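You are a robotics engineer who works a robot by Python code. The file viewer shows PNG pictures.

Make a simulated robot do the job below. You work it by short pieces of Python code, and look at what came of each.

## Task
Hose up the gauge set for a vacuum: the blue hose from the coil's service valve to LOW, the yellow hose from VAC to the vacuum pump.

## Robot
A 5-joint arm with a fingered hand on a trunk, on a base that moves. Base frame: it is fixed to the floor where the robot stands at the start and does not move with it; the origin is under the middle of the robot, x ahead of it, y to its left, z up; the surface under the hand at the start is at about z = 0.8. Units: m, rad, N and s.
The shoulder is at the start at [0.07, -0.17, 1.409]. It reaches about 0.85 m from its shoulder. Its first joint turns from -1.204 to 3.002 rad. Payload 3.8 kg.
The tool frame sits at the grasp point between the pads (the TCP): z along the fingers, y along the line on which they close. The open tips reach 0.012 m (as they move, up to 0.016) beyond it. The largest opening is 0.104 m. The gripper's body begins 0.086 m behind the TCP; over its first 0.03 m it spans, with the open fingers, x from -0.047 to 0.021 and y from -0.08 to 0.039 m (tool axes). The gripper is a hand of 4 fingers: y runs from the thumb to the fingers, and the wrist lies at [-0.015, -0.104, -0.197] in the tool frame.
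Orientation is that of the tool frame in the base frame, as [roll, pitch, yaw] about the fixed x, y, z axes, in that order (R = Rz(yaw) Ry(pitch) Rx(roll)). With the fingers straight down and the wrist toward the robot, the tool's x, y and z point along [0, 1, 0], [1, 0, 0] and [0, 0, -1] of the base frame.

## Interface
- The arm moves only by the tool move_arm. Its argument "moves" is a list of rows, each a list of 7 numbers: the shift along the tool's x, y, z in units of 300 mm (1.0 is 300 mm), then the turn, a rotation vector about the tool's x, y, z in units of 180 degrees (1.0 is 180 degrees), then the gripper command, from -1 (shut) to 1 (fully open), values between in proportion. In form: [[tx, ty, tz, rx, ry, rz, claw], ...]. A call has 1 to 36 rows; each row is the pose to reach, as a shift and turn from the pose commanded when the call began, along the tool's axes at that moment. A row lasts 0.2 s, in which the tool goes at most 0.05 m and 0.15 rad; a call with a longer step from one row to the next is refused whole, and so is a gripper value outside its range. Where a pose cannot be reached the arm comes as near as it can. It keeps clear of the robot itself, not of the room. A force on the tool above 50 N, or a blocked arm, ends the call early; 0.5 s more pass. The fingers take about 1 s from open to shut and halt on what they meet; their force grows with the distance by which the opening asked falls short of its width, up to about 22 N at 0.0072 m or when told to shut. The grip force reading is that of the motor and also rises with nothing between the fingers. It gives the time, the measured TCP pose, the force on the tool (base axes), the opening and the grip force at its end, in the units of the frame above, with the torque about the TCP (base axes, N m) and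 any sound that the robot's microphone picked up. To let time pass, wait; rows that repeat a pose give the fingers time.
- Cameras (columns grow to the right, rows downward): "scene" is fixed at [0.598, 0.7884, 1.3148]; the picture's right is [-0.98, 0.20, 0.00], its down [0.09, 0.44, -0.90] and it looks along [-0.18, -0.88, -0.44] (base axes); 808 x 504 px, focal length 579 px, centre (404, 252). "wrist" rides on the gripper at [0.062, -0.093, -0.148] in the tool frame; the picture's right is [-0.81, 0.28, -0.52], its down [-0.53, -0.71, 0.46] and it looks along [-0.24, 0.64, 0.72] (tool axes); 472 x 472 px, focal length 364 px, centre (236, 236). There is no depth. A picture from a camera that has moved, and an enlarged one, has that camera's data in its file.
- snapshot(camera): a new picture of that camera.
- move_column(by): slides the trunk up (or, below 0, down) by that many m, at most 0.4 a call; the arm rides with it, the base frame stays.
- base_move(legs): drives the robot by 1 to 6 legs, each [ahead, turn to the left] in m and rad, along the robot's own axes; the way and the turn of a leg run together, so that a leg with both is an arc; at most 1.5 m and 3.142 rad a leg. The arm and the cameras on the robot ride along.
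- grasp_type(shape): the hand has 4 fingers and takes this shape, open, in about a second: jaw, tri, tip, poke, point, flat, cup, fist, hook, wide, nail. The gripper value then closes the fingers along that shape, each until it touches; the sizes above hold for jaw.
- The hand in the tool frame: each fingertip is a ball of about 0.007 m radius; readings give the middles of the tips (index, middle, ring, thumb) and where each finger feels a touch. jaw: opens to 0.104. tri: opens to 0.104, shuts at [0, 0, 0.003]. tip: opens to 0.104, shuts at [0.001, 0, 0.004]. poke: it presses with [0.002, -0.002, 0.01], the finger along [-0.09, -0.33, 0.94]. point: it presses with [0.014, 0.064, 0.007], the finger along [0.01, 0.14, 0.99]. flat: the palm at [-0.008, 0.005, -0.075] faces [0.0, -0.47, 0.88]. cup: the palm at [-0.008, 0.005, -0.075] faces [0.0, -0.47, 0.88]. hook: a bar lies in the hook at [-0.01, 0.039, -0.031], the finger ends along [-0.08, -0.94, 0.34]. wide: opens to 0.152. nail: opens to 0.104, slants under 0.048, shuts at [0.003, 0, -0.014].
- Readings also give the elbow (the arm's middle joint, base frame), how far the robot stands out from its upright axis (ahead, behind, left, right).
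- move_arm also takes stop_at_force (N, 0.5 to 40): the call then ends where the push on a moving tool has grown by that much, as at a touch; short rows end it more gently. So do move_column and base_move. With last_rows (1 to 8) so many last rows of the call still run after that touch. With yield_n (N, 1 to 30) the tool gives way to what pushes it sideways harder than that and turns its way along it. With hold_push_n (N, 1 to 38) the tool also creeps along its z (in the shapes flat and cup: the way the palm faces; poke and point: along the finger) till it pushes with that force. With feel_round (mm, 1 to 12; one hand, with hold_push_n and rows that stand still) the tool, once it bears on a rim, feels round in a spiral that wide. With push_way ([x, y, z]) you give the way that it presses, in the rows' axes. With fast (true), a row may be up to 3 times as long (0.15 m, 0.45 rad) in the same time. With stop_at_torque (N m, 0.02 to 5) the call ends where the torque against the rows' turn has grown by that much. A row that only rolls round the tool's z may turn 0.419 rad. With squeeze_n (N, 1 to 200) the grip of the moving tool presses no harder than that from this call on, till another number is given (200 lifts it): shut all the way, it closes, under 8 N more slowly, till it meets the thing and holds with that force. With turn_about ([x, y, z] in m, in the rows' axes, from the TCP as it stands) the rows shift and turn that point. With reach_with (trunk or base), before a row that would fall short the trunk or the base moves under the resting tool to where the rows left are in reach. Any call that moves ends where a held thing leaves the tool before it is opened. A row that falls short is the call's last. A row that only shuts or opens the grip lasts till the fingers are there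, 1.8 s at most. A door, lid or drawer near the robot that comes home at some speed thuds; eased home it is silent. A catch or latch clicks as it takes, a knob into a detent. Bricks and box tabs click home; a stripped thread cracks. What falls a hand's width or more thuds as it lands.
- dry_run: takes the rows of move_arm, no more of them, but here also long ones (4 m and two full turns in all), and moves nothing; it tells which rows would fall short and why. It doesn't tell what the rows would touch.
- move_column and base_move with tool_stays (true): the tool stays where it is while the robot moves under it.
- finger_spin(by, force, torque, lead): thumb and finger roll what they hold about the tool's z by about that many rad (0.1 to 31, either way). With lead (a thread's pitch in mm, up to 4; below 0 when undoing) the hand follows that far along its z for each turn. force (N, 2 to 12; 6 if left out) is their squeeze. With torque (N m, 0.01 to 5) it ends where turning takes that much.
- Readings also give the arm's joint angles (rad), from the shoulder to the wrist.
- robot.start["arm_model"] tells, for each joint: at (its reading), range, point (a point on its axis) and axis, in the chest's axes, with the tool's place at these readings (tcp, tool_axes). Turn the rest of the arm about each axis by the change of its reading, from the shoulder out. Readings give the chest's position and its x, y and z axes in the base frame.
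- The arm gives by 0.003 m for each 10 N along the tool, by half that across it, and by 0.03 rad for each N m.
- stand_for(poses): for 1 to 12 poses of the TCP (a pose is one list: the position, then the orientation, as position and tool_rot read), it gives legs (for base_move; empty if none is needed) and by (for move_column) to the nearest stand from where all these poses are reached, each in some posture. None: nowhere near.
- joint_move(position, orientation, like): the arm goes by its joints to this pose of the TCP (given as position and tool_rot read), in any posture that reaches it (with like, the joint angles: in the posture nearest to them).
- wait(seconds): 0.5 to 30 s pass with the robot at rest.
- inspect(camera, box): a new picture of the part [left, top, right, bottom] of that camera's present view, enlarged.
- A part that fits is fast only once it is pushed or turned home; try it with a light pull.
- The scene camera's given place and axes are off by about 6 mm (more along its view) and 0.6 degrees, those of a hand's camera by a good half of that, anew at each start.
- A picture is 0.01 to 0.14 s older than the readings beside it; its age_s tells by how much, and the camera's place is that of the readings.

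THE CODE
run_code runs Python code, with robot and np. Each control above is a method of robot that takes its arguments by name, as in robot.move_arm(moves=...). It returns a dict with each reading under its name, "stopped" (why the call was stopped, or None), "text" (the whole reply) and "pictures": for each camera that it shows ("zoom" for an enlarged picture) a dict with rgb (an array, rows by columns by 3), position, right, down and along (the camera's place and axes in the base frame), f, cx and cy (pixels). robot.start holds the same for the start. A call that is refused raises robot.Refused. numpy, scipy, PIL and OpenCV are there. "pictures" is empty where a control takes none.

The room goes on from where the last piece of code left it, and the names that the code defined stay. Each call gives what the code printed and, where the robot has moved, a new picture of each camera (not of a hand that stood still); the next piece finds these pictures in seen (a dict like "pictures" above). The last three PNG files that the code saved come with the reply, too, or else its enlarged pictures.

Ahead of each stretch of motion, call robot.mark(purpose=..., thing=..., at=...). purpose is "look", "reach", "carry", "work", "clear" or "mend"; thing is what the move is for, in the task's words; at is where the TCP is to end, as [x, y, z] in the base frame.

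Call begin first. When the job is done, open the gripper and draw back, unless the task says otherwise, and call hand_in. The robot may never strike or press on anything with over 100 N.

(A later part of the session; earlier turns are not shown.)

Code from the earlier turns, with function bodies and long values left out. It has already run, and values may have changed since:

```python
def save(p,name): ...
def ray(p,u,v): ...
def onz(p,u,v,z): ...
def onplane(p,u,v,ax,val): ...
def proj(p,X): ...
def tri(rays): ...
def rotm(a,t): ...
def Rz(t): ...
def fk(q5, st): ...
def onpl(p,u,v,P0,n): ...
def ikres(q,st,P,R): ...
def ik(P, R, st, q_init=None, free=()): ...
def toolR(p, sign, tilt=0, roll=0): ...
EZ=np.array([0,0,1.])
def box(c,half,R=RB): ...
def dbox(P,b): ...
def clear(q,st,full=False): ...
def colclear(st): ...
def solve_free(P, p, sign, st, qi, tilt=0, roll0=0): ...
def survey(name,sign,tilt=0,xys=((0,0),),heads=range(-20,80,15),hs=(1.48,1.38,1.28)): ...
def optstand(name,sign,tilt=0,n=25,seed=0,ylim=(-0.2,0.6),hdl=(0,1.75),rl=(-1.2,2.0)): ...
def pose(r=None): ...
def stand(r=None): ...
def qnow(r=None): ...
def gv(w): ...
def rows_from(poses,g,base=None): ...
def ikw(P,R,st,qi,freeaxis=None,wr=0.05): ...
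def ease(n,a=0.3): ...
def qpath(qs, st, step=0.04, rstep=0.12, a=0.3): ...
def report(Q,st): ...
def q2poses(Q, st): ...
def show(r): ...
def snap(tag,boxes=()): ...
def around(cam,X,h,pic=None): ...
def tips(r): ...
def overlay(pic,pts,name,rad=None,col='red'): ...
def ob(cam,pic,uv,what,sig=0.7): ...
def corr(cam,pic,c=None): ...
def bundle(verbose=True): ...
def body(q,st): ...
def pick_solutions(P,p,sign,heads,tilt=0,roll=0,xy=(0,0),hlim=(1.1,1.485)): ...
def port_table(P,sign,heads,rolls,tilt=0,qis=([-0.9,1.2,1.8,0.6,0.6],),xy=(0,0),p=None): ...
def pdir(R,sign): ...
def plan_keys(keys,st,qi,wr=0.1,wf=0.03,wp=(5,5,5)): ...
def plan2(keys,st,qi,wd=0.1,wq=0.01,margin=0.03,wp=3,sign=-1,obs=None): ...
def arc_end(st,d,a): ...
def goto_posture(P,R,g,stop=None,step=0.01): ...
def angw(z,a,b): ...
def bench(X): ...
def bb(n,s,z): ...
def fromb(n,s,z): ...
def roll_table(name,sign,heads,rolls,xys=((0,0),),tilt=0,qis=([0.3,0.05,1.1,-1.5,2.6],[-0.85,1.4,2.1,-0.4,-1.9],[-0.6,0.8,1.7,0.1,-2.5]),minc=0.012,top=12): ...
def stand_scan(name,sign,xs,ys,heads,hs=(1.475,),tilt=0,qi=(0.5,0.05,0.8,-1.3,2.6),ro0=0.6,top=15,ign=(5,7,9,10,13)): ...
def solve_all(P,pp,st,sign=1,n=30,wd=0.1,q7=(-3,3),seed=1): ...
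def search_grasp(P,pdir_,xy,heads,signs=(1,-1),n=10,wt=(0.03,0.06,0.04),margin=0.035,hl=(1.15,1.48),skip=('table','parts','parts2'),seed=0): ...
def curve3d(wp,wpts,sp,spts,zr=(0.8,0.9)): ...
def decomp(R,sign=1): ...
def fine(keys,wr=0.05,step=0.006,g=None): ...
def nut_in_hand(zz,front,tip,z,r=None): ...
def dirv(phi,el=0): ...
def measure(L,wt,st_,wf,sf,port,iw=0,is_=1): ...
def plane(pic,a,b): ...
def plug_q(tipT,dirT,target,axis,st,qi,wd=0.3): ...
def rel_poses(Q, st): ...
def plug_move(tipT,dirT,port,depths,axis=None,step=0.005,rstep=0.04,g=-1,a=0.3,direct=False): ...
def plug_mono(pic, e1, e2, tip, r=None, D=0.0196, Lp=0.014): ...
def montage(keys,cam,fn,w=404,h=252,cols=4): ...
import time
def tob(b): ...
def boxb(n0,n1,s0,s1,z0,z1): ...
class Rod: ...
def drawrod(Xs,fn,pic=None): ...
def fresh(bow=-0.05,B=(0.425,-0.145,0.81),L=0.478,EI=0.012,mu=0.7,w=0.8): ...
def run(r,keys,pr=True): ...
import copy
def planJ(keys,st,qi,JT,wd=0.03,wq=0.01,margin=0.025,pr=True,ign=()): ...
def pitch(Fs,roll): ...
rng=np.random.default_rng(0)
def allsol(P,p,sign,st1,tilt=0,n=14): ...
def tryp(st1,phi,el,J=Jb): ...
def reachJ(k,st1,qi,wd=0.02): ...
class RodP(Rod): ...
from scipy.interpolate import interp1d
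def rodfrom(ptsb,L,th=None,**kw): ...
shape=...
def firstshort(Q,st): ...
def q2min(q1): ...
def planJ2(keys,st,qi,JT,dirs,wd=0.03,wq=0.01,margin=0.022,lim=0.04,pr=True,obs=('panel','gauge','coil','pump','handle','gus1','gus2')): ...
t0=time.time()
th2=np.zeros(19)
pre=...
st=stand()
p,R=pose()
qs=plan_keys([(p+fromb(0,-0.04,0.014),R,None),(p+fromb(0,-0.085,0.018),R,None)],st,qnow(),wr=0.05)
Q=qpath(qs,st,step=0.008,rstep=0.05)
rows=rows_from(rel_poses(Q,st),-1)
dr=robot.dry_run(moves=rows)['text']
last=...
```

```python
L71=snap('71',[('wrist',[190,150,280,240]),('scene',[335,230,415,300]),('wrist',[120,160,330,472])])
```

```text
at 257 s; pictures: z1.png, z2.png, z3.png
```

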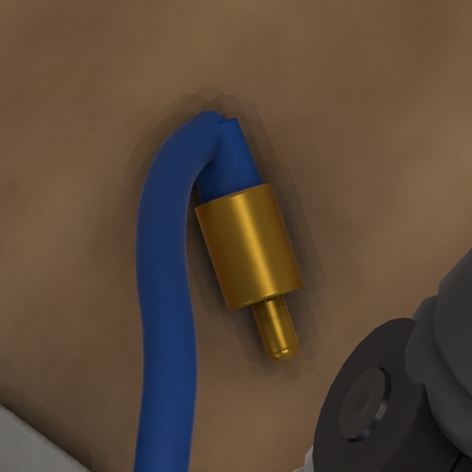

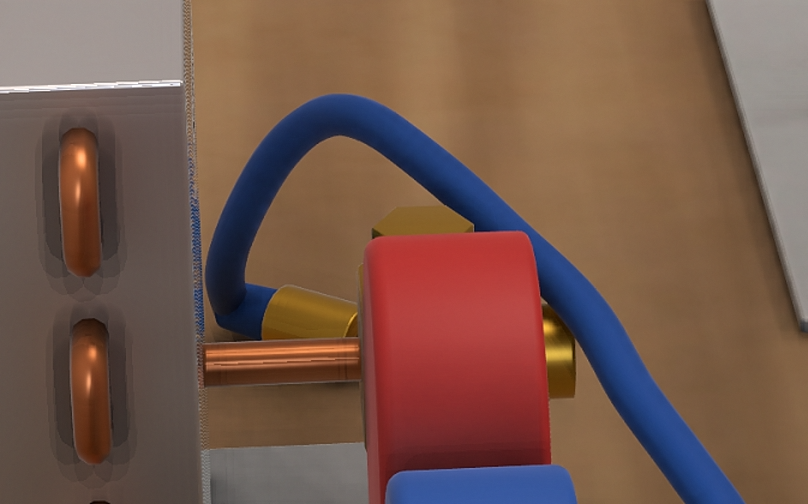

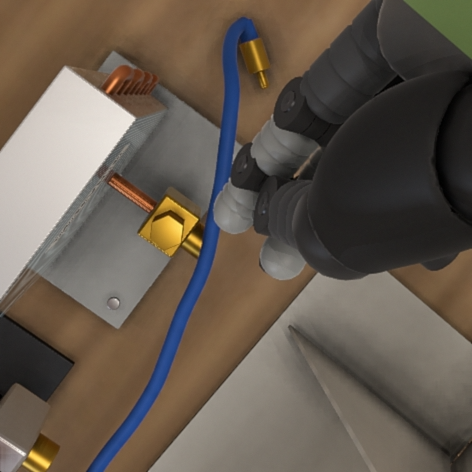

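```python
w=corr('w',L71['z'][0]);s=corr('s',L71['z'][1])
for nm,a in [('tip',(286,356)),('front',(267,296)),('rear',(232,198)),('joint',(214,124))]:
    X=onz(w,*a,0.8097);print(nm,X,bench(X),np.round(proj(s,X)))
wf=corr('w',L71['w']);sf=corr('s',L71['s'])
spts=[(357,272),(351,266),(353,256),(360,248),(367,246),(377,250),(388,260),(398,270),(408,282),(416,296),(423,310),(428,326),(430,340),(436,358),(444,376),(449,385)]
wpts=[(226,178),(221,192),(222,210),(221,232),(218,258),(213,290),(208,320),(202,345),(190,368),(180,395),(170,420),(153,445),(136,466)]
HB=curve3d(wf,wpts,sf,spts,zr=(0.8,0.97));print(np.array([bench(x) for x in HB]).round(3))
```

```text
tip [ 0.4707 -0.1133  0.8097] [ 0.4797 -0.0651  0.8097] [407. 353.]
front [ 0.4813 -0.1225  0.8097] [ 0.4912 -0.0733  0.8097] [359. 339.]
rear [ 0.4993 -0.1371  0.8097] [ 0.5106 -0.086   0.8097] [280. 319.]
joint [ 0.5112 -0.149   0.8097] [ 0.5237 -0.0966  0.8097] [228. 301.]
[ 0.5129 -0.1392  0.8307] 1.0
[ 0.5092 -0.1211  0.8534] 0.1
[ 0.4988 -0.1045  0.8773] 0.1
[ 0.489  -0.0856  0.8904] 0.1
[ 0.479  -0.0633  0.8961] 0.1
[ 0.4673 -0.0349  0.8949] 0.1
[ 0.456  -0.0068  0.8898] 0.1
[0.448  0.0179 0.8864] 0.1
[0.4472 0.0411 0.8915] 0.1
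[0.441  0.071  0.8859] 0.1
[0.429  0.1187 0.8449] 0.1
[0.4273 0.1634 0.8256] 0.0
[0.4359 0.1764 0.8506] 0.0
[[ 0.524 -0.087  0.831]
 [ 0.519 -0.069  0.853]
 [ 0.507 -0.054  0.877]
 [ 0.495 -0.036  0.89 ]
 [ 0.483 -0.015  0.896]
 [ 0.468  0.013  0.895]
 [ 0.454  0.039  0.89 ]
 [ 0.444  0.063  0.886]
 [ 0.441  0.086  0.892]
 [ 0.432  0.115  0.886]
 [ 0.415  0.161  0.845]
 [ 0.409  0.206  0.826]
 [ 0.416  0.22   0.851]]
at 257 s; pictures: none, as the robot has not moved
```

```python
t0=time.time()
th3=np.zeros(19);th3[11:18]=np.array([0.12,0.2,0.3,0.38,0.32,0.22,0.12])
def mk(ptsb,mu,EI=0.015):
    r=rodfrom(ptsb,0.485,th3,EI=EI,mu=mu);r.ky=22.;r.c=th3*r.l
    for i in range(6): r.step()
    return r
A0=(0.403,0.311,0.8705)
init={'flat':[A0,(0.38,0.2,0.83),(0.355,0.077,0.81),(0.34,-0.02,0.81),(0.36,-0.06,0.81),(0.425,-0.075,0.812)],
'arch':[A0,(0.37,0.2,0.90),(0.325,0.077,0.93),(0.335,0.0,0.92),(0.375,-0.05,0.87),(0.425,-0.065,0.812)]}
pth={'flat':[(0.425,-0.075,0.83),(0.41,-0.02,0.85),(0.39,0.047,0.872),(0.4075,0.047,0.87)],'arch':[(0.425,-0.065,0.825),(0.41,-0.02,0.84),(0.39,0.047,0.872),(0.4075,0.047,0.87)]}
for k,fn in [('flat','a'),('arch','b')]:
  for mu in (0.5,1.0):
    r=mk(init[k],mu);F0=bench(r.FB);Xs,Fs=run(r,pth[k],False);print(k,mu,'rest',F0.round(2),[F[-1].round(1).tolist() for F in Fs],round(time.time()-t0))
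  drawrod(Xs,fn+'.png')
```

```text
flat 0.5 rest [ 0.52 -0.67 -0.03] [[0.4, -0.6, 0.0], [1.5, -1.1, 0.7], [1.2, -0.5, 1.5], [1.2, -0.5, 1.1]] 1
flat 1.0 rest [ 0.52 -0.66 -0.03] [[0.4, -0.6, 0.0], [1.7, -1.1, 0.8], [1.1, -0.5, 1.5], [1.2, -0.5, 1.1]] 3
arch 0.5 rest [ 0.15 -0.22 -0.17] [[0.3, -0.3, -0.2], [1.2, -0.8, -0.5], [2.2, -0.3, -0.3], [1.7, -0.4, -0.3]] 4
arch 1.0 rest [ 0.09 -0.17 -0.14] [[0.2, -0.3, -0.2], [1.1, -0.8, -0.6], [2.1, -0.4, -0.4], [1.7, -0.4, -0.3]] 5
at 257 s; pictures: a.png, b.png
```

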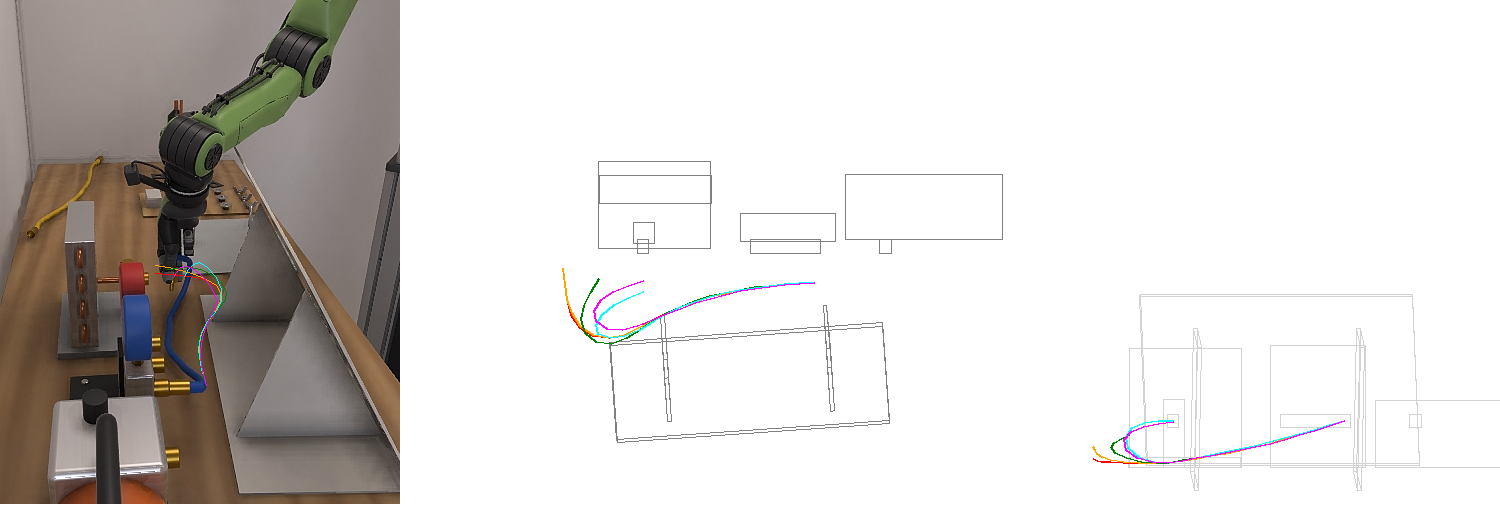

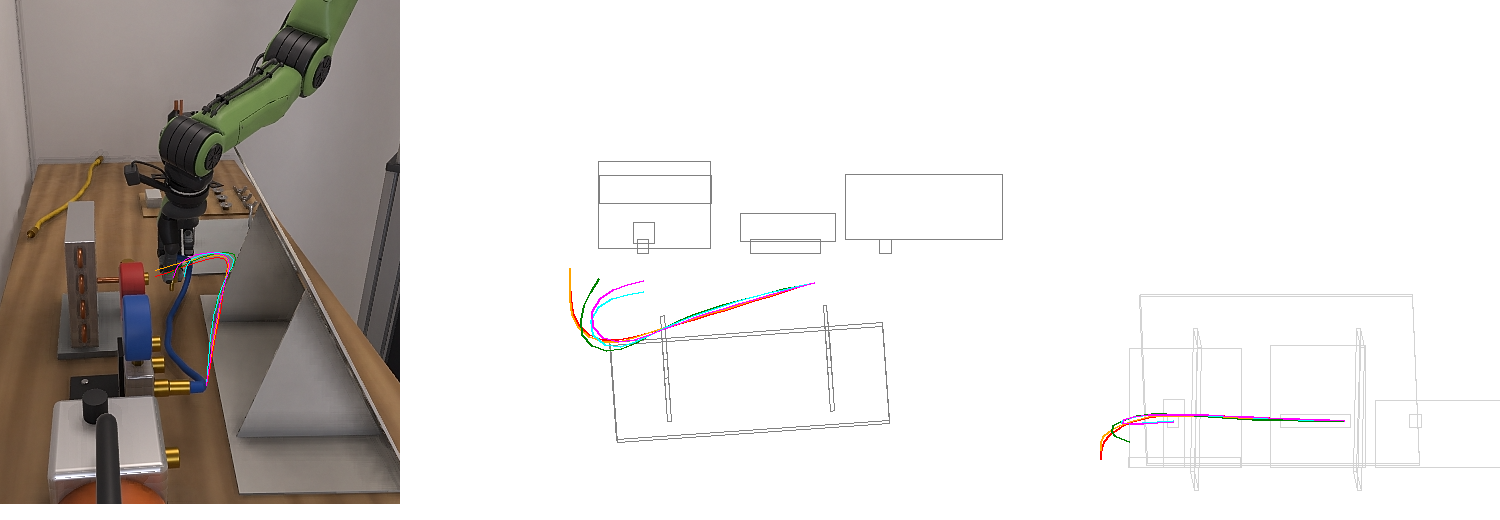

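```python
st=stand();t0=time.time()
G1=fromb(0.522,-0.080,0.84);G2=fromb(0.425,-0.07,0.84)
def multi(P,p,sign,st1,n=10,ro=(-0.7,0.7)):
    out=[]
    for i in range(n):
        qi=np.array([rng.uniform(-1.0,0.6),rng.uniform(0,1.8),rng.uniform(0.6,2.2),rng.uniform(-1.6,0.8),rng.uniform(0,2.5)])
        q,r_,e=solve_free(P,p,sign,st1,qi,0,rng.uniform(*ro))
        if e<3e-4 and q[2]>0.2 and q[1]>q2min(q[0]) and not any(np.abs(q-o[0]).max()<0.03 for o in out): out.append((q,r_))
    return out
for hd in (20,42):
  for h in (1.483,1.38,1.28):
    st1=np.array([*st[:2],np.radians(hd),h])
    for phi,el in [(100,35),(80,35),(60,30)]:
      for q,ro in multi(G1,dirv(phi,el),1,st1,n=5):
        q2,ro2,e2=solve_free(G2,dirv(phi,el),1,st1,q,0,ro)
        print(hd,h,phi,el,q.round(2),round(np.degrees(ro)),clear(q,st1,True),'|',round(np.degrees(ro2)),round(e2,3),clear(q2,st1,True))
print(time.time()-t0)
```

```text
20 1.483 100 35 [0.01 0.12 0.63 0.72 0.75] -39 {'table': (0.031, 12), 'stud': (-0.0, 0)} | -36 0.0 {'table': (0.033, 12), 'stud': (0.022, 2), 'stud3': (0.05, 0)}
20 1.483 80 35 [-0.12  0.14  1.12  0.    0.91] -13 {'table': (0.048, 12)} | -9 0.0 {'table': (0.05, 13)}
20 1.483 60 30 [-0.08  0.14  1.27 -0.48  1.08] 8 {'table': (0.048, 13)} | 12 0.0 {'table': (0.045, 13)}
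20 1.38 100 35 [-0.28  0.2   1.44  0.16  0.83] -35 {'table': (0.033, 12), 'stud': (0.01, 0)} | -34 0.0 {'table': (0.034, 12), 'stud': (0.023, 2), 'stud3': (0.057, 0)}
20 1.38 80 35 [-0.27  0.2   1.66 -0.38  0.97] -13 {'table': (0.048, 12)} | -9 0.0 {'table': (0.049, 13)}
20 1.38 60 30 [-0.18  0.18  1.74 -0.84  1.12] 6 {'table': (0.048, 13)} | 11 0.0 {'table': (0.046, 13)}
20 1.28 100 35 [-0.38  0.31  1.89 -0.22  0.94] -33 {'table': (0.035, 12), 'stud': (0.017, 0), 'stud2': (0.047, 17)} | -31 0.0 {'table': (0.036, 12), 'stud': (0.024, 2), 'stud2': (0.058, 19)}
20 1.28 80 35 [-0.31  0.28  2.03 -0.71  1.05] -13 {'table': (0.047, 12), 'stud2': (0.059, 16)} | -9 0.0 {'table': (0.049, 13)}
20 1.28 60 30 [-0.18  0.23  2.08 -1.17  1.16] 4 {'table': (0.049, 13), 'stud2': (0.043, 29)} | 10 0.0 {'table': (0.046, 13)}
42 1.483 100 35 [-0.34  0.45  1.07  0.27  1.24] -13 {'coil': (0.057, 9), 'table': (0.047, 12)} | -8 0.0 {'table': (0.049, 13), 'stud': (0.055, 2)}
42 1.483 80 35 [-0.38  0.46  1.24 -0.08  1.46] 1 {'table': (0.046, 13)} | 7 0.0 {'table': (0.044, 13)}
42 1.483 60 30 [-0.36  0.45  1.37 -0.44  1.66] 12 {'table': (0.045, 13)} | 18 0.0 {'table': (0.042, 13)}
42 1.38 100 35 [-0.6   0.72  1.61 -0.08  1.52] -7 {'coil': (0.054, 9), 'table': (0.049, 13)} | -2 0.0 {'table': (0.047, 13)}
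42 1.38 80 35 [-0.59  0.7   1.72 -0.37  1.73] 4 {'table': (0.045, 13)} | 10 0.0 {'table': (0.043, 13)}
42 1.38 60 30 [-0.54  0.65  1.83 -0.75  1.88] 11 {'table': (0.046, 13)} | 18 0.0 {'table': (0.042, 13)}
42 1.28 100 35 [-0.9   1.4   1.85 -0.06  2.18] 12 {'coil': (0.043, 9), 'table': (0.042, 13)} | 21 0.0 {'coil': (0.055, 9), 'table': (0.037, 13), 'coilbase': (0.05, 9)}
42 1.28 80 35 [-0.94  1.45  1.91 -0.2   2.49] 22 {'coil': (0.055, 9), 'table': (0.037, 13)} | 31 0.0 {'table': (0.031, 10), 'coilbase': (0.053, 9)}
42 1.28 60 30 [-0.69  0.97  2.17 -1.01  2.21] 8 {'table': (0.047, 13)} | 18 0.0 {'table': (0.042, 13)}
3.269623279571533
at 257 s; pictures: none, as the robot has not moved
```

```python
st=stand()
w=corr('w',L71['z'][0]);s=corr('s',L71['z'][1])
HB2=curve3d(w,[(205,130),(183,150),(168,180),(162,215),(163,260),(168,320),(168,380),(163,450)],s,[(230,310),(225,270),(235,220),(255,175),(290,135),(335,115),(380,125),(430,165)],zr=(0.8,0.92))
print(np.array([bench(x) for x in HB2]).round(3))
```

```text
[ 0.5121 -0.1458  0.8177] 0.1
[ 0.5138 -0.139   0.8221] 4.5
[ 0.513  -0.1309  0.8305] 0.1
[ 0.5099 -0.1223  0.8498] 0.2
[ 0.5049 -0.1136  0.865 ] 0.3
[ 0.4983 -0.1037  0.8779] 0.1
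[ 0.4927 -0.0939  0.8859] 0.3
[ 0.4871 -0.0826  0.8915] 0.5
[[ 0.524 -0.093  0.818]
 [ 0.525 -0.086  0.822]
 [ 0.524 -0.078  0.831]
 [ 0.52  -0.07   0.85 ]
 [ 0.514 -0.062  0.865]
 [ 0.506 -0.053  0.878]
 [ 0.5   -0.044  0.886]
 [ 0.493 -0.033  0.892]]
at 257 s; pictures: none, as the robot has not moved
```

```python
G1=fromb(0.5215,-0.073,0.843);tH=fromb(-0.18,0.48,0.86);tH/=np.linalg.norm(tH)
for phi,el in [(80,40),(80,48),(88,42),(72,45),(95,40)]:
    q,ro,e=solve_free(G1,dirv(phi,el),1,st,np.array([-0.12,0.14,1.12,0,0.91]),0,-0.2);p_,R_,_=fk(q,st)
    print(phi,el,q.round(2),round(np.degrees(ro)),round(e,4),'t in tool',(R_.T@tH).round(2),clear(q,st,True))
```

```text
80 40 [-0.11  0.13  1.06  0.12  0.97] -15 0.0 t in tool [ 0.91 -0.12 -0.4 ] {'table': (0.048, 12), 'stud': (0.059, 0)}
80 48 [-0.08  0.13  0.92  0.33  1.08] -18 0.0 t in tool [ 0.95 -0.13 -0.28] {'table': (0.043, 13), 'stud': (0.033, 0)}
88 42 [-0.08  0.13  0.9   0.38  0.94] -24 0.0 t in tool [ 0.94 -0.01 -0.34] {'table': (0.043, 12), 'stud': (0.031, 0)}
72 45 [-0.11  0.13  1.06  0.1   1.1 ] -9 0.0 t in tool [ 0.91 -0.23 -0.34] {'table': (0.044, 13), 'stud': (0.059, 0)}
95 40 [-0.03  0.12  0.77  0.56  0.86] -33 0.0 t in tool [ 0.94  0.11 -0.33] {'table': (0.038, 12), 'stud': (0.014, 0)}
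at 257 s; pictures: none, as the robot has not moved
```

```python
qG,ro,e=solve_free(G1,dirv(85,40),1,st,np.array([-0.1,0.13,1.0,0.2,0.95]),0,-0.3);RG=fk(qG,st)[1]
qH,ro,e=solve_free(G1-RG[:,2]*0.04,dirv(85,40),1,st,qG,0,ro);print(qH,np.degrees(ro),e,clear(qH,st,True))
Q=qpath([qnow(),qH],st,step=0.035,rstep=0.13);report(Q,st);print([bench(fk(q,st)[0]).round(3).tolist() for q in Q[::3]])
rows=rows_from(rel_poses(Q,st),np.minimum(gv(0.04),np.linspace(-0.9,0.6,len(Q))));dr=robot.dry_run(moves=rows)['text'];print(dr[:160])
```

```text
[-0.2277  0.1845  1.2326  0.1293  0.9852] -19.80020886304523 3.7452804705814326e-13 {}
15 rows; end [ 0.4956 -0.1482  0.8718] [-0.23  0.18  1.23  0.13  0.99] {'coil': (0.012, 12)}
[[0.477, -0.014, 1.057], [0.511, -0.012, 1.01], [0.536, -0.024, 0.951], [0.536, -0.051, 0.905], [0.517, -0.086, 0.877]]
every row is in reach
fingertips at the last pose, as now bent (base frame): [[0.5, -0.141, 0.876], [0.489, -0.155, 0.866], [0.466, -0.202, 0.901], [0.504, -0.1
at 257 s; pictures: scene, wrist
```

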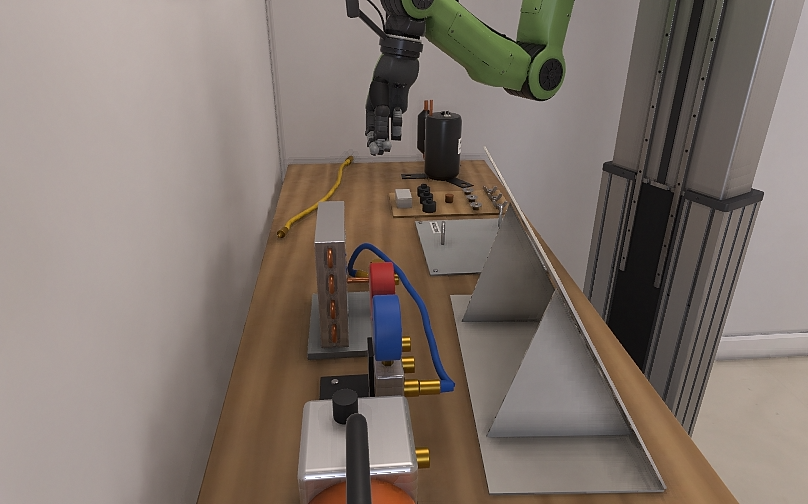

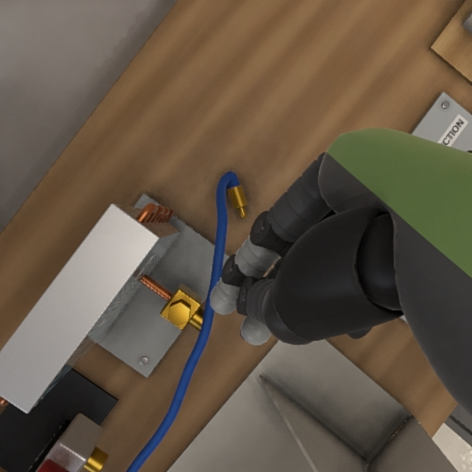

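```python
qm=np.array([-0.16,0.22,1.80,-0.85,1.42])
Q=qpath([qnow(),qm,qH],st,step=0.035,rstep=0.13);report(Q,st);print([bench(fk(q,st)[0]).round(3).tolist() for q in Q[::2]])
rows=rows_from(rel_poses(Q,st),np.minimum(gv(0.036),np.linspace(-0.9,0.6,len(Q))));dr=robot.dry_run(moves=rows)['text'];print(dr[:60])
if 'every row' in dr and min(clear(q,st) for q in Q)>0.03:
    robot.mark(purpose='mend',thing='blue hose',at=[float(v) for v in G1])
    last=robot.move_arm(moves=rows);show(last)
    L72=snap('72',[around('wrist',G1,90),('scene',[330,205,420,300])])
```

```text
16 rows; end [ 0.4956 -0.1482  0.8718] [-0.23  0.18  1.23  0.13  0.99] {'coil': (0.052, 12)}
[[0.476, -0.018, 1.06], [0.494, -0.031, 1.049], [0.519, -0.052, 1.029], [0.539, -0.069, 1.009], [0.552, -0.075, 0.99], [0.554, -0.075, 0.961], [0.533, -0.088, 0.908], [0.513, -0.096, 0.878]]
every row is in reach
fingertips at the last pose, as now be
{'t': 260.9, 'stopped': None, 'position': [0.4955, -0.1478, 0.8739], 'tool_rot': [2.796, -0.699, 1.482], 'force': [0.4, -0.1, -0.3], 'moment': [0.0, 0.01, -0.01], 'gripper_width': 0.0366, 'gripper_force': 0.1, 'joint angles': [-0.234, 0.188, 0.0, 1.244, 0.0, 0.122, 0.99], 'chest position': [0.0018, -0.0885, 1.484], 'robot x, y, heading': [0.0003, -0.086, 0.354]}
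fingertips: [[0.0086, 0.0257, 0.0036], [-0.0095, 0.0254, 0.0029], [-0.0255, -0.0075, -0.0567], [0.0, -0.0262, 0.0028]]
joints allow a turn about the tool's z of: [0.0, 0.0]
at 261 s; pictures: scene, wrist, z1.png, z2.png
```

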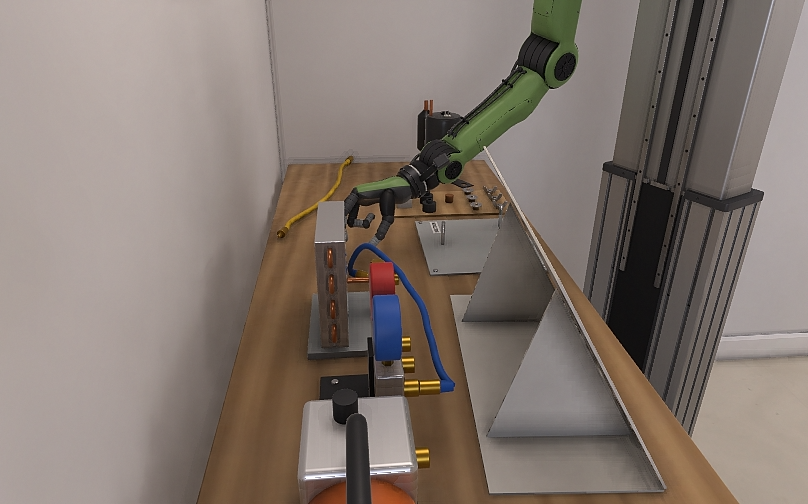

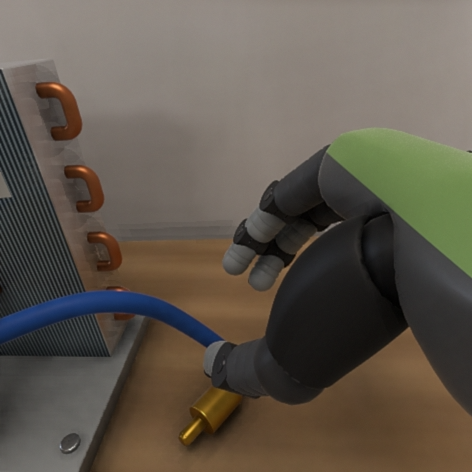

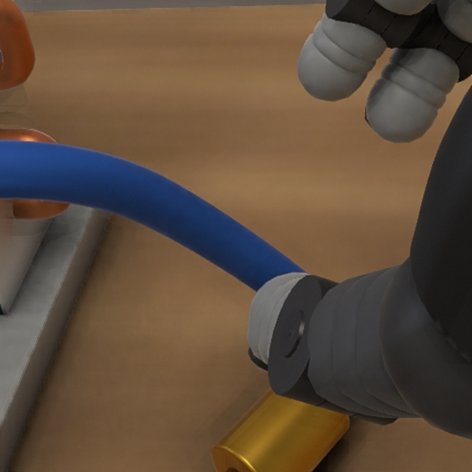

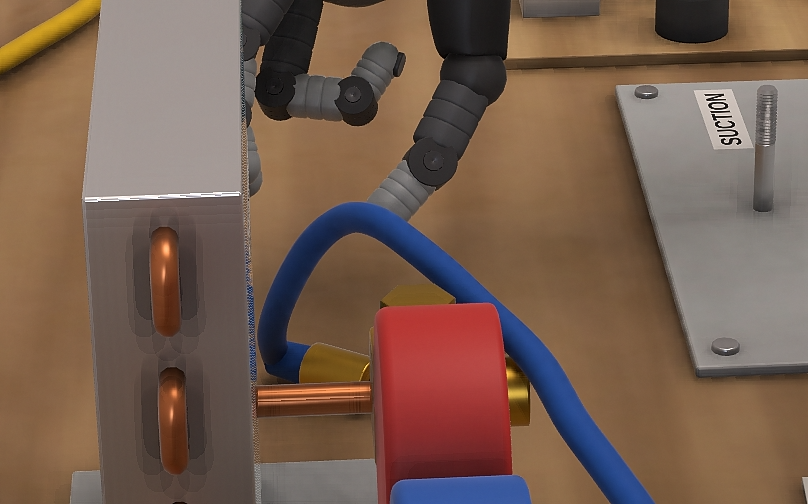

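```python
w=corr('w',L72['z'][0]);s=corr('s',L72['z'][1]);cs=interp1d(np.linspace(0,1,7),np.array([(277,355),(272,325),(282,285),(300,252),(325,225),(358,215),(395,232)],float),axis=0,kind='quadratic')(np.linspace(0,1,300))
HP=[]
for uv in [(280,276),(240,250),(200,225),(160,202),(120,182),(60,170)]:
    o,dv=ray(w,*uv);Xs_=[o+dv*t for t in np.linspace(0.15,0.27,500)];dd=[np.linalg.norm(cs-proj(s,x),axis=1).min() for x in Xs_];X=Xs_[int(np.argmin(dd))];HP.append(X);print(bench(X).round(4),round(min(dd),1),(RG.T@(X-G1)).round(4))
```

```text
[ 0.5237 -0.079   0.8317] 0.3 [-0.0119  0.0004  0.0052]
[ 0.4946 -0.0801  0.8699] 0.1 [ 0.0122 -0.0167 -0.0327]
[ 0.4973 -0.0729  0.8732] 0.2 [ 0.0198 -0.0149 -0.0298]
[ 0.5191 -0.0575  0.8581] 0.1 [ 0.0216 -0.0015 -0.0023]
[ 0.5021 -0.0581  0.879 ] 0.3 [ 0.0348 -0.0119 -0.0233]
[ 0.5197 -0.0378  0.8663] 0.3 [ 0.042  -0.0029  0.004 ]
at 261 s; pictures: none, as the robot has not moved
```

```python
w0=corr('w',L71['z'][0]);cs=interp1d(np.linspace(0,1,8),np.array([(205,130),(183,150),(168,180),(162,215),(163,260),(168,320),(168,380),(163,450)],float),axis=0,kind='quadratic')(np.linspace(0,1,400))
HP=[]
for uv in [(280,276),(240,250),(200,225),(160,202),(120,182),(60,170)]:
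    o,dv=ray(w,*uv);Xs_=[o+dv*t for t in np.linspace(0.17,0.26,500)];dd=[np.linalg.norm(cs-proj(w0,x),axis=1).min() for x in Xs_];X=Xs_[int(np.argmin(dd))];HP.append(X);print(bench(X).round(4),round(min(dd),1),(RG.T@(X-G1)).round(4))
```

```text
[ 0.5238 -0.079   0.8317] 0.2 [-0.0119  0.0004  0.0053]
[ 0.5206 -0.072   0.8429] 0.2 [ 0.0007 -0.0011  0.0004]
[ 0.5166 -0.0658  0.8541] 0.4 [ 0.0127 -0.0031 -0.0053]
[ 0.5123 -0.0603  0.8645] 0.2 [ 0.0236 -0.0056 -0.0109]
[ 0.5081 -0.0553  0.8735] 0.4 [ 0.0334 -0.0083 -0.0157]
[ 0.5021 -0.0475  0.8818] 0.3 [ 0.0447 -0.0133 -0.0189]
at 261 s; pictures: none, as the robot has not moved
```

```python
Q,st=fine([(G1-RG[:,1]*0.001+RG[:,2]*0.001,RG)],wr=0.03,step=0.012)
rows=rows_from(rel_poses(Q,st),gv(0.036));rows+=[rows[-1][:6]+[-1]]*2
dr=robot.dry_run(moves=rows)['text'];print(dr[:60])
if 'every row' in dr:
    last=robot.move_arm(moves=rows);show(last)
    L73=snap('73',[('wrist',[140,230,320,410]),('scene',[330,205,420,300])])
```

```text
[-0.098  0.131  0.986  0.25   0.928] [ 0.5109 -0.1244  0.842 ] {'phi': np.float64(85.0), 'tilt': np.float64(40.0), 'roll': np.float64(-15.3)}
5 rows; end [ 0.5101 -0.1262  0.8413] [-0.1   0.13  0.99  0.25  0.93] {'table': (0.044, 12), 'stud': (0.044, 0)}
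every row is in reach
fingertips at the last pose, as now be
{'t': 264.3, 'stopped': None, 'position': [0.5134, -0.1265, 0.8406], 'tool_rot': [2.782, -0.697, 1.491], 'force': [-0.4, 0.4, 2.2], 'moment': [-0.02, 0.0, -0.01], 'gripper_width': 0.0002, 'gripper_force': 22.2, 'joint angles': [-0.093, 0.133, 0.0, 0.976, 0.0, 0.262, 0.927], 'chest position': [0.0016, -0.0885, 1.484], 'robot x, y, heading': [0.0003, -0.086, 0.354]}
mean force: [-0.14, -0.29, 0.48]
fingertips: [[0.011, 0.0021, 0.0039], [-0.0071, 0.0068, 0.0058], [-0.026, -0.0074, -0.0587], [0.0008, -0.0149, 0.0041]]
joints allow a turn about the tool's z of: [0.0, 0.0]
at 265 s; pictures: scene, wrist, z1.png, z2.png
```

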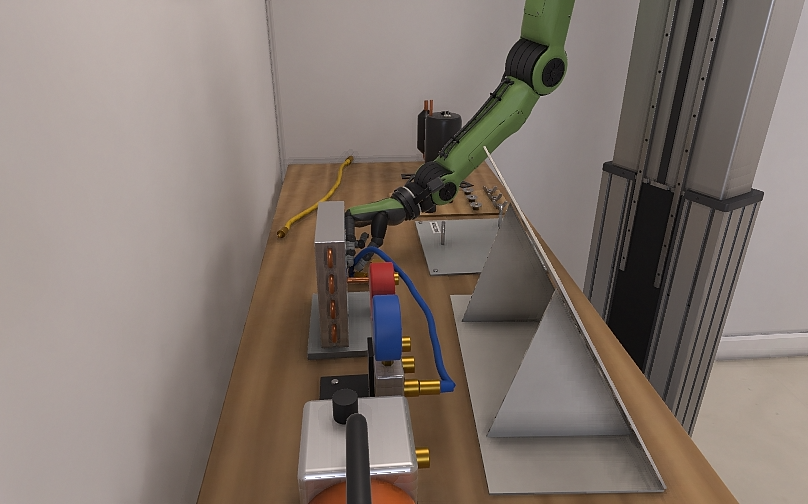

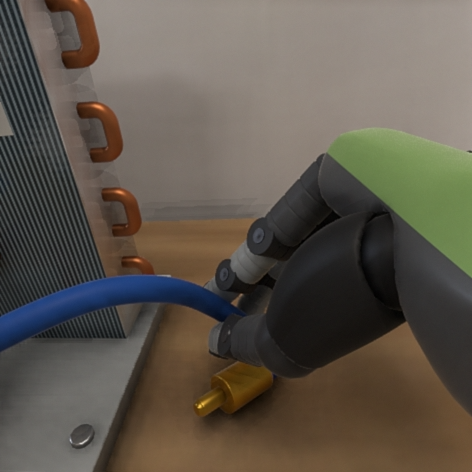

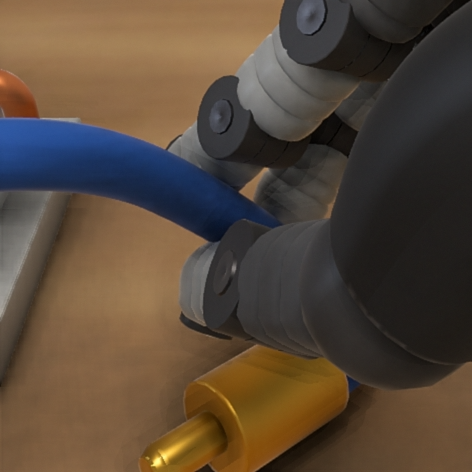

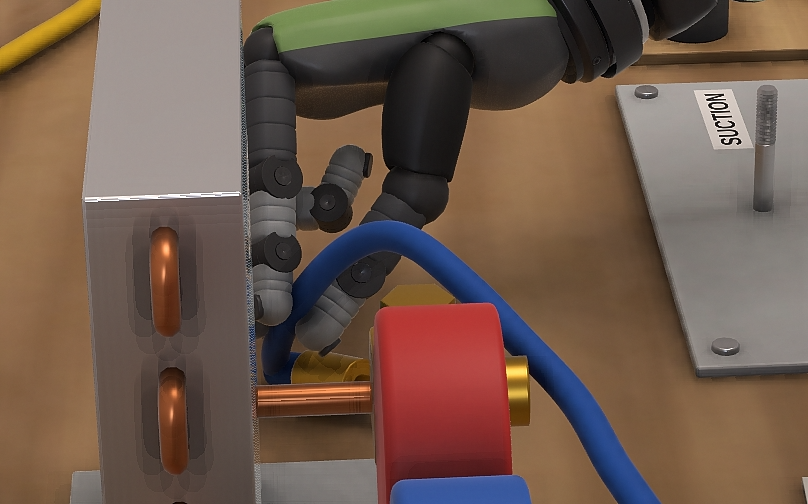

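```python
st=stand();qs=[qnow()];ro=-0.3
wps=[((0.512,-0.069,0.872),85),((0.488,-0.062,0.892),85),((0.468,-0.058,0.893),85),((0.456,-0.058,0.887),86),((0.435,-0.062,0.878),87),((0.418,-0.066,0.861),88),((0.409,-0.068,0.843),88)]
off=pose()[0]-fk(qnow(),st)[0]
for P,phi in wps:
    q,ro,e=solve_free(fromb(*P)-off,dirv(phi,39),1,st,qs[-1],0,ro);qs.append(q);print(q.round(2),round(np.degrees(ro)),round(e,4),clear(q,st,True))
Q1=qpath(qs[:4],st,step=0.008,rstep=0.05);rows=rows_from(rel_poses(Q1,st),-1);dr=robot.dry_run(moves=rows)['text'];print(len(rows),dr[:60])
if 'every row' in dr:
    robot.mark(purpose='mend',thing='blue hose',at=[float(v) for v in fromb(*wps[-1][0])])
    last=robot.move_arm(moves=rows);show(last)
    L74=snap('74',[('scene',[345,205,455,320])])
```

```text
[-0.2   0.14  1.25  0.07  0.92] -19 0.0 {}
[-0.29  0.12  1.41 -0.02  0.91] -18 0.0 {'coil': (0.054, 9)}
[-0.33  0.09  1.46 -0.03  0.88] -17 0.0 {'coil': (0.057, 9)}
[-0.35  0.08  1.44  0.02  0.86] -18 0.0 {}
[-0.38  0.07  1.41  0.09  0.84] -19 0.0 {}
[-0.39  0.06  1.33  0.2   0.82] -20 0.0 {'stud': (0.059, 6)}
[-0.37  0.05  1.23  0.28  0.82] -20 0.0 {'table': (0.046, 12), 'stud': (0.044, 6)}
14 every row is in reach
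fingertips at the last pose, as now be
{'t': 267.8, 'stopped': None, 'position': [0.4604, -0.1037, 0.8948], 'tool_rot': [2.842, -0.686, 1.481], 'force': [-0.3, -1.3, -1.6], 'moment': [0.0, -0.01, 0.02], 'gripper_width': 0.0002, 'gripper_force': 22.3, 'joint angles': [-0.328, 0.091, 0.0, 1.456, 0.0, -0.028, 0.885], 'chest position': [0.0018, -0.0887, 1.4839], 'robot x, y, heading': [0.0003, -0.086, 0.354]}
fingertips: [[0.0118, 0.0003, 0.0038], [-0.0086, 0.0065, 0.006], [-0.0259, -0.0045, -0.0658], [0.0002, -0.0159, 0.004]]
joints allow a turn about the tool's z of: [0.0, 0.0]
at 270 s; pictures: scene, wrist, z1.png
```

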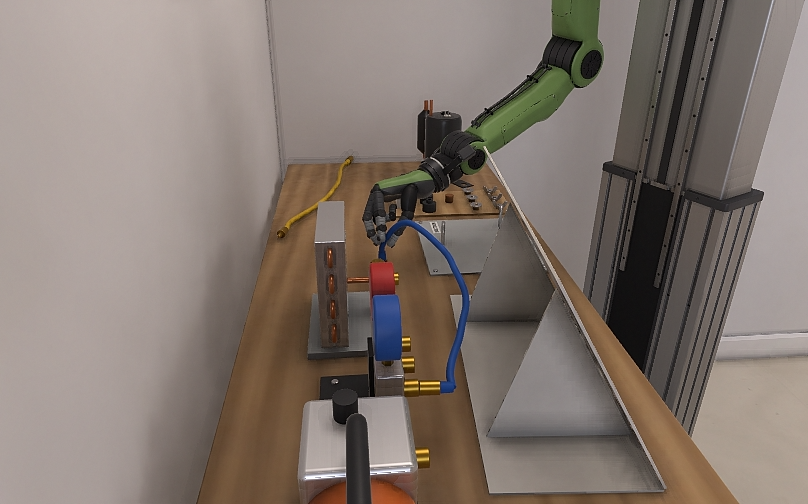

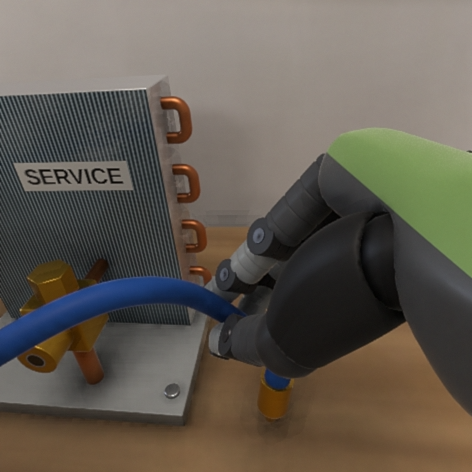

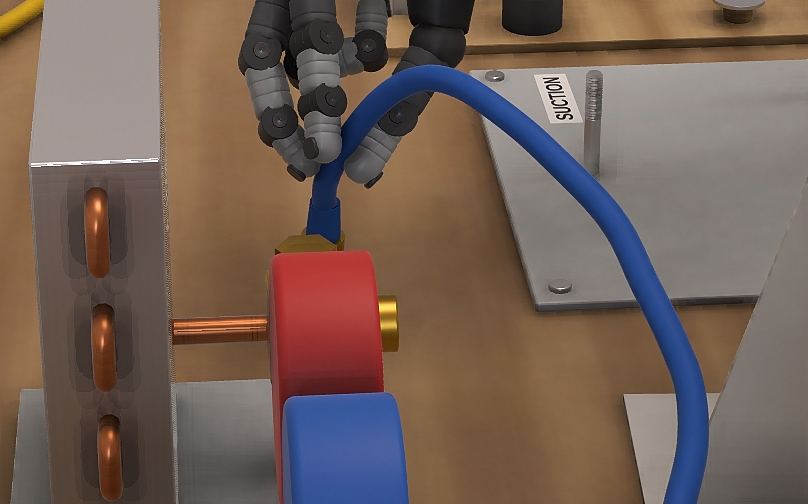

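```python
L75=snap('75',[('wrist',[235,355,315,435]),('scene',[355,225,415,280])])
```

```text
at 274 s; pictures: z1.png, z2.png
```

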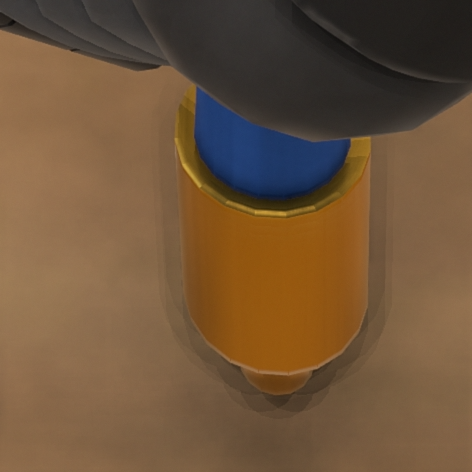

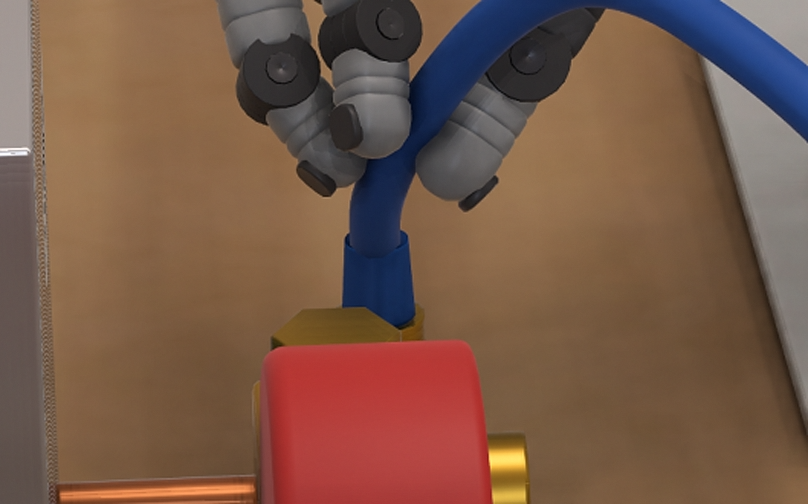

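```python
w=corr('w',L75['z'][0]);s=corr('s',L75['z'][1])
X,e=tri([ray(w,273,135),ray(s,379,317)]);print('rear',bench(X),e)
J,e=tri([ray(s,376,240),(X,EZ)]);print('joint',bench(J),e,'rel tcp',bench(J-pose()[0]))
print('tip z',X[2]-0.0385)
```

```text
rear [ 0.4663 -0.0753  0.8431] [0.0002658230335227926, 0.0002658230335226344]
joint [ 0.4664 -0.0753  0.8596] [3.709191657291809e-05, 3.7091916572972266e-05] rel tcp [-0.0021 -0.0187 -0.0352]
tip z 0.8045976971472341
at 274 s; pictures: none, as the robot has not moved
```

```python
st=stand();qs=[qnow()];ro=-0.3;off=pose()[0]-fk(qnow(),st)[0]
for P,phi in [((0.461,-0.058,0.889),85),((0.440,-0.062,0.883),86),((0.421,-0.066,0.869),87),((0.410,-0.068,0.846),88)]:
    q,ro,e=solve_free(fromb(*P)-off,dirv(phi,39),1,st,qs[-1],0,ro);qs.append(q)
Q1=qpath(qs,st,step=0.007,rstep=0.05);report(Q1,st);rows=rows_from(rel_poses(Q1,st),-1);dr=robot.dry_run(moves=rows)['text'];print(len(rows),dr[:60])
if 'every row' in dr:
    last=robot.move_arm(moves=rows+[rows[-1]]*2);show(last)
    L76=snap('76',[('scene',[365,205,495,340]),('wrist',[150,230,350,430])])
```

```text
16 rows; end [ 0.3992 -0.1102  0.845 ] [-0.37  0.05  1.24  0.27  0.82] {'coil': (0.057, 9), 'stud': (0.044, 6), 'table': (0.047, 12)}
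16 every row is in reach
fingertips at the last pose, as now be
{'t': 280.2, 'stopped': None, 'position': [0.4007, -0.1087, 0.8449], 'tool_rot': [2.788, -0.678, 1.537], 'force': [-0.1, -0.2, -0.4], 'moment': [0.02, -0.02, 0.0], 'gripper_width': 0.0002, 'gripper_force': 22.0, 'joint angles': [-0.374, 0.049, 0.0, 1.243, 0.0, 0.267, 0.815], 'chest position': [0.0018, -0.0887, 1.484], 'robot x, y, heading': [0.0003, -0.086, 0.354]}
mean force: [0.11, -0.68, 0.2]
fingertips: [[0.0118, 0.0003, 0.0038], [-0.0086, 0.0065, 0.006], [-0.0259, -0.0045, -0.0658], [0.0002, -0.0159, 0.004]]
joints allow a turn about the tool's z of: [0.0, 0.0]
at 280 s; pictures: scene, wrist, z1.png, z2.png
```

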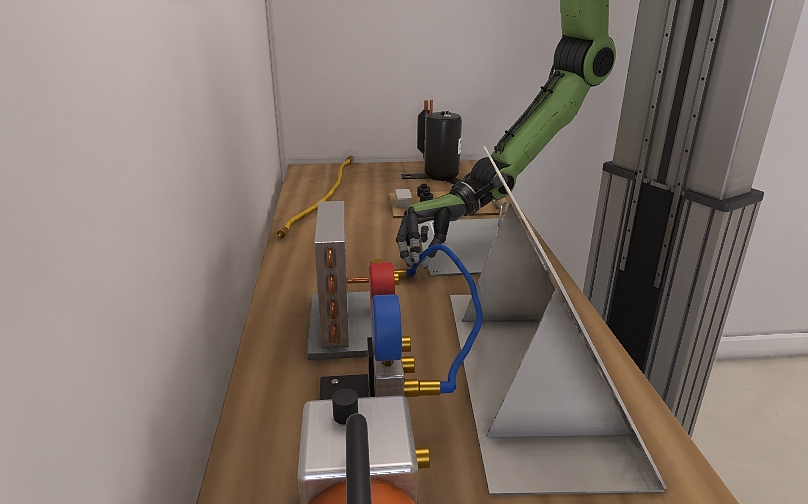

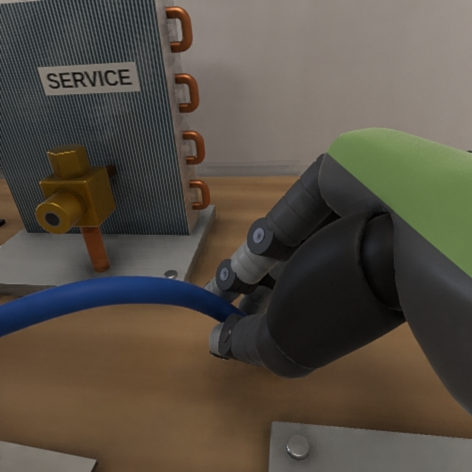

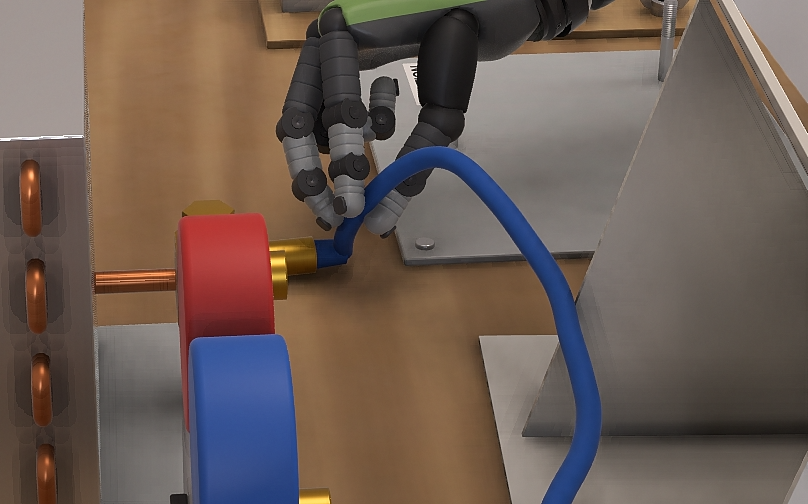

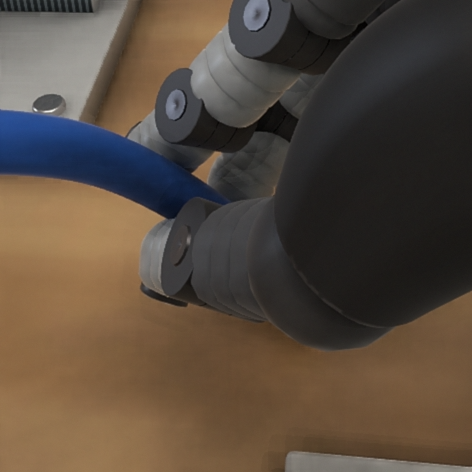

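```python
p,R=pose()
Q,st=fine([(p+fromb(0.002,-0.022,0.0),R)],wr=0.03,step=0.006)
rows=rows_from(rel_poses(Q,st),-1);dr=robot.dry_run(moves=rows)['text'];print(dr[:60])
if 'every row' in dr:
    last=robot.move_arm(moves=rows+[rows[-1]]*4);show(last)
    L77=snap('77',[('scene',[365,205,495,340])])
```

```text
[-0.39   0.094  1.244  0.282  0.859] [ 0.4005 -0.1308  0.8449] {'phi': np.float64(88.0), 'tilt': np.float64(38.8), 'roll': np.float64(-15.7)}
5 rows; end [ 0.3981 -0.1323  0.8456] [-0.39  0.09  1.24  0.28  0.86] {'table': (0.048, 12), 'stud': (0.03, 6)}
every row is in reach
fingertips at the last pose, as now be
{'t': 282.1, 'stopped': None, 'position': [0.3991, -0.1314, 0.843], 'tool_rot': [2.789, -0.679, 1.533], 'force': [0.4, 0.1, 0.5], 'moment': [-0.06, -0.03, -0.02], 'gripper_width': 0.0002, 'gripper_force': 21.6, 'joint angles': [-0.389, 0.094, 0.0, 1.239, 0.0, 0.283, 0.86], 'chest position': [0.0018, -0.0885, 1.4839], 'robot x, y, heading': [0.0004, -0.086, 0.354]}
mean force: [-0.17, 0.78, 0.19]
fingertips: [[0.0118, 0.0003, 0.0038], [-0.0086, 0.0065, 0.006], [-0.0259, -0.0045, -0.0658], [0.0002, -0.0159, 0.004]]
joints allow a turn about the tool's z of: [0.0, 0.0]
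at 282 s; pictures: scene, wrist, z1.png
```

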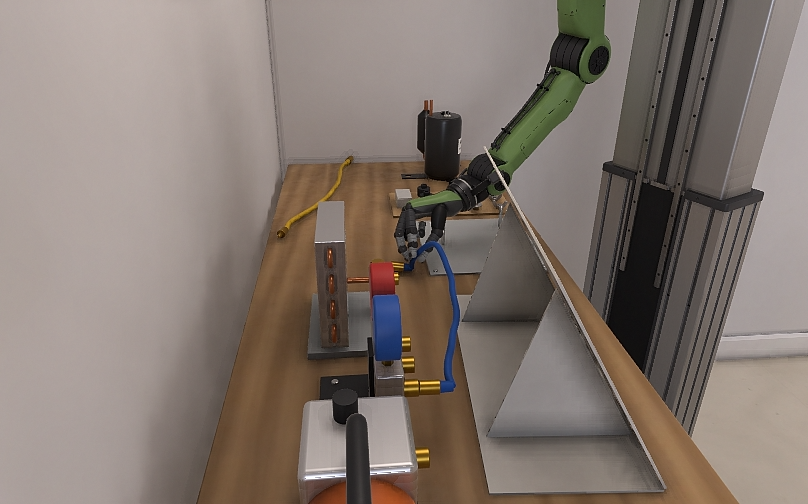

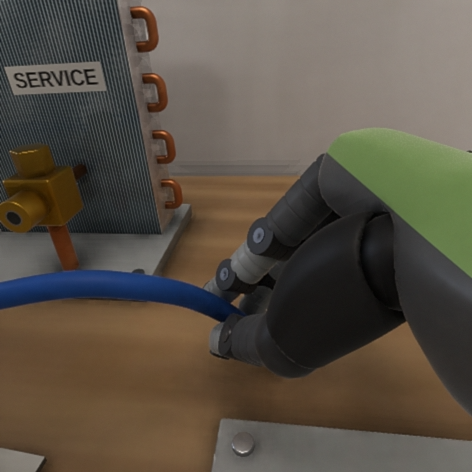

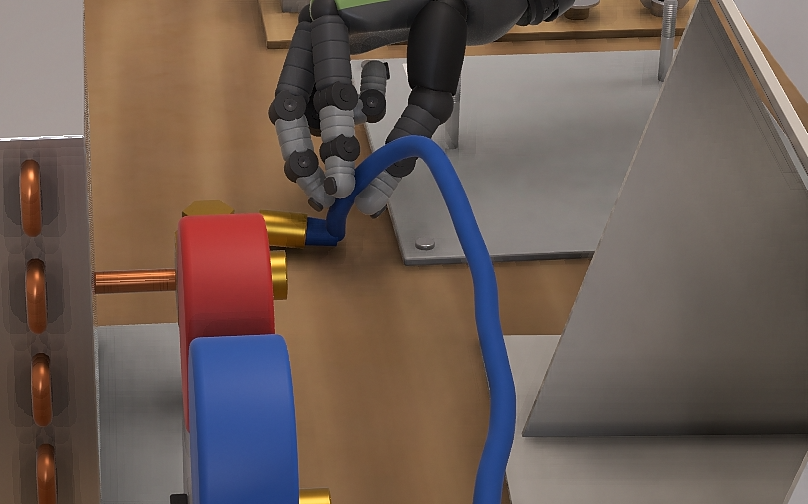

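```python
p,R=pose()
Q,st=fine([(p+fromb(0.002,0.013,0.001),R)],wr=0.03,step=0.006)
rows=rows_from(rel_poses(Q,st),-1);rows+=[rows[-1]]+[rows[-1][:6]+[gv(0.036)]]*2;dr=robot.dry_run(moves=rows)['text'];print(dr[:60])
if 'every row' in dr:
    last=robot.move_arm(moves=rows);show(last)
    L78=snap('78',[('scene',[365,205,495,340])])
```

```text
[-0.375  0.071  1.239  0.271  0.838] [ 0.4024 -0.1187  0.844 ] {'phi': np.float64(87.9), 'tilt': np.float64(38.9), 'roll': np.float64(-15.6)}
3 rows; end [ 0.4009 -0.12    0.845 ] [-0.37  0.07  1.24  0.27  0.84] {'table': (0.047, 12), 'stud': (0.031, 6)}
every row is in reach
fingertips at the last pose, as now be
{'t': 284.4, 'stopped': None, 'position': [0.4016, -0.1189, 0.8478], 'tool_rot': [2.788, -0.678, 1.534], 'force': [0.1, -0.4, -0.3], 'moment': [0.0, -0.03, 0.0], 'gripper_width': 0.0385, 'gripper_force': 0.1, 'joint angles': [-0.379, 0.07, 0.0, 1.251, 0.0, 0.264, 0.836], 'chest position': [0.0019, -0.0886, 1.4839], 'robot x, y, heading': [0.0004, -0.086, 0.354]}
mean force: [0.16, -0.23, -0.44]
fingertips: [[0.0069, 0.0244, 0.0039], [-0.009, 0.0245, 0.0042], [-0.0243, -0.007, -0.0553], [-0.0002, -0.0286, 0.0032]]
joints allow a turn about the tool's z of: [0.0, 0.0]
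at 285 s; pictures: scene, wrist, z1.png
```

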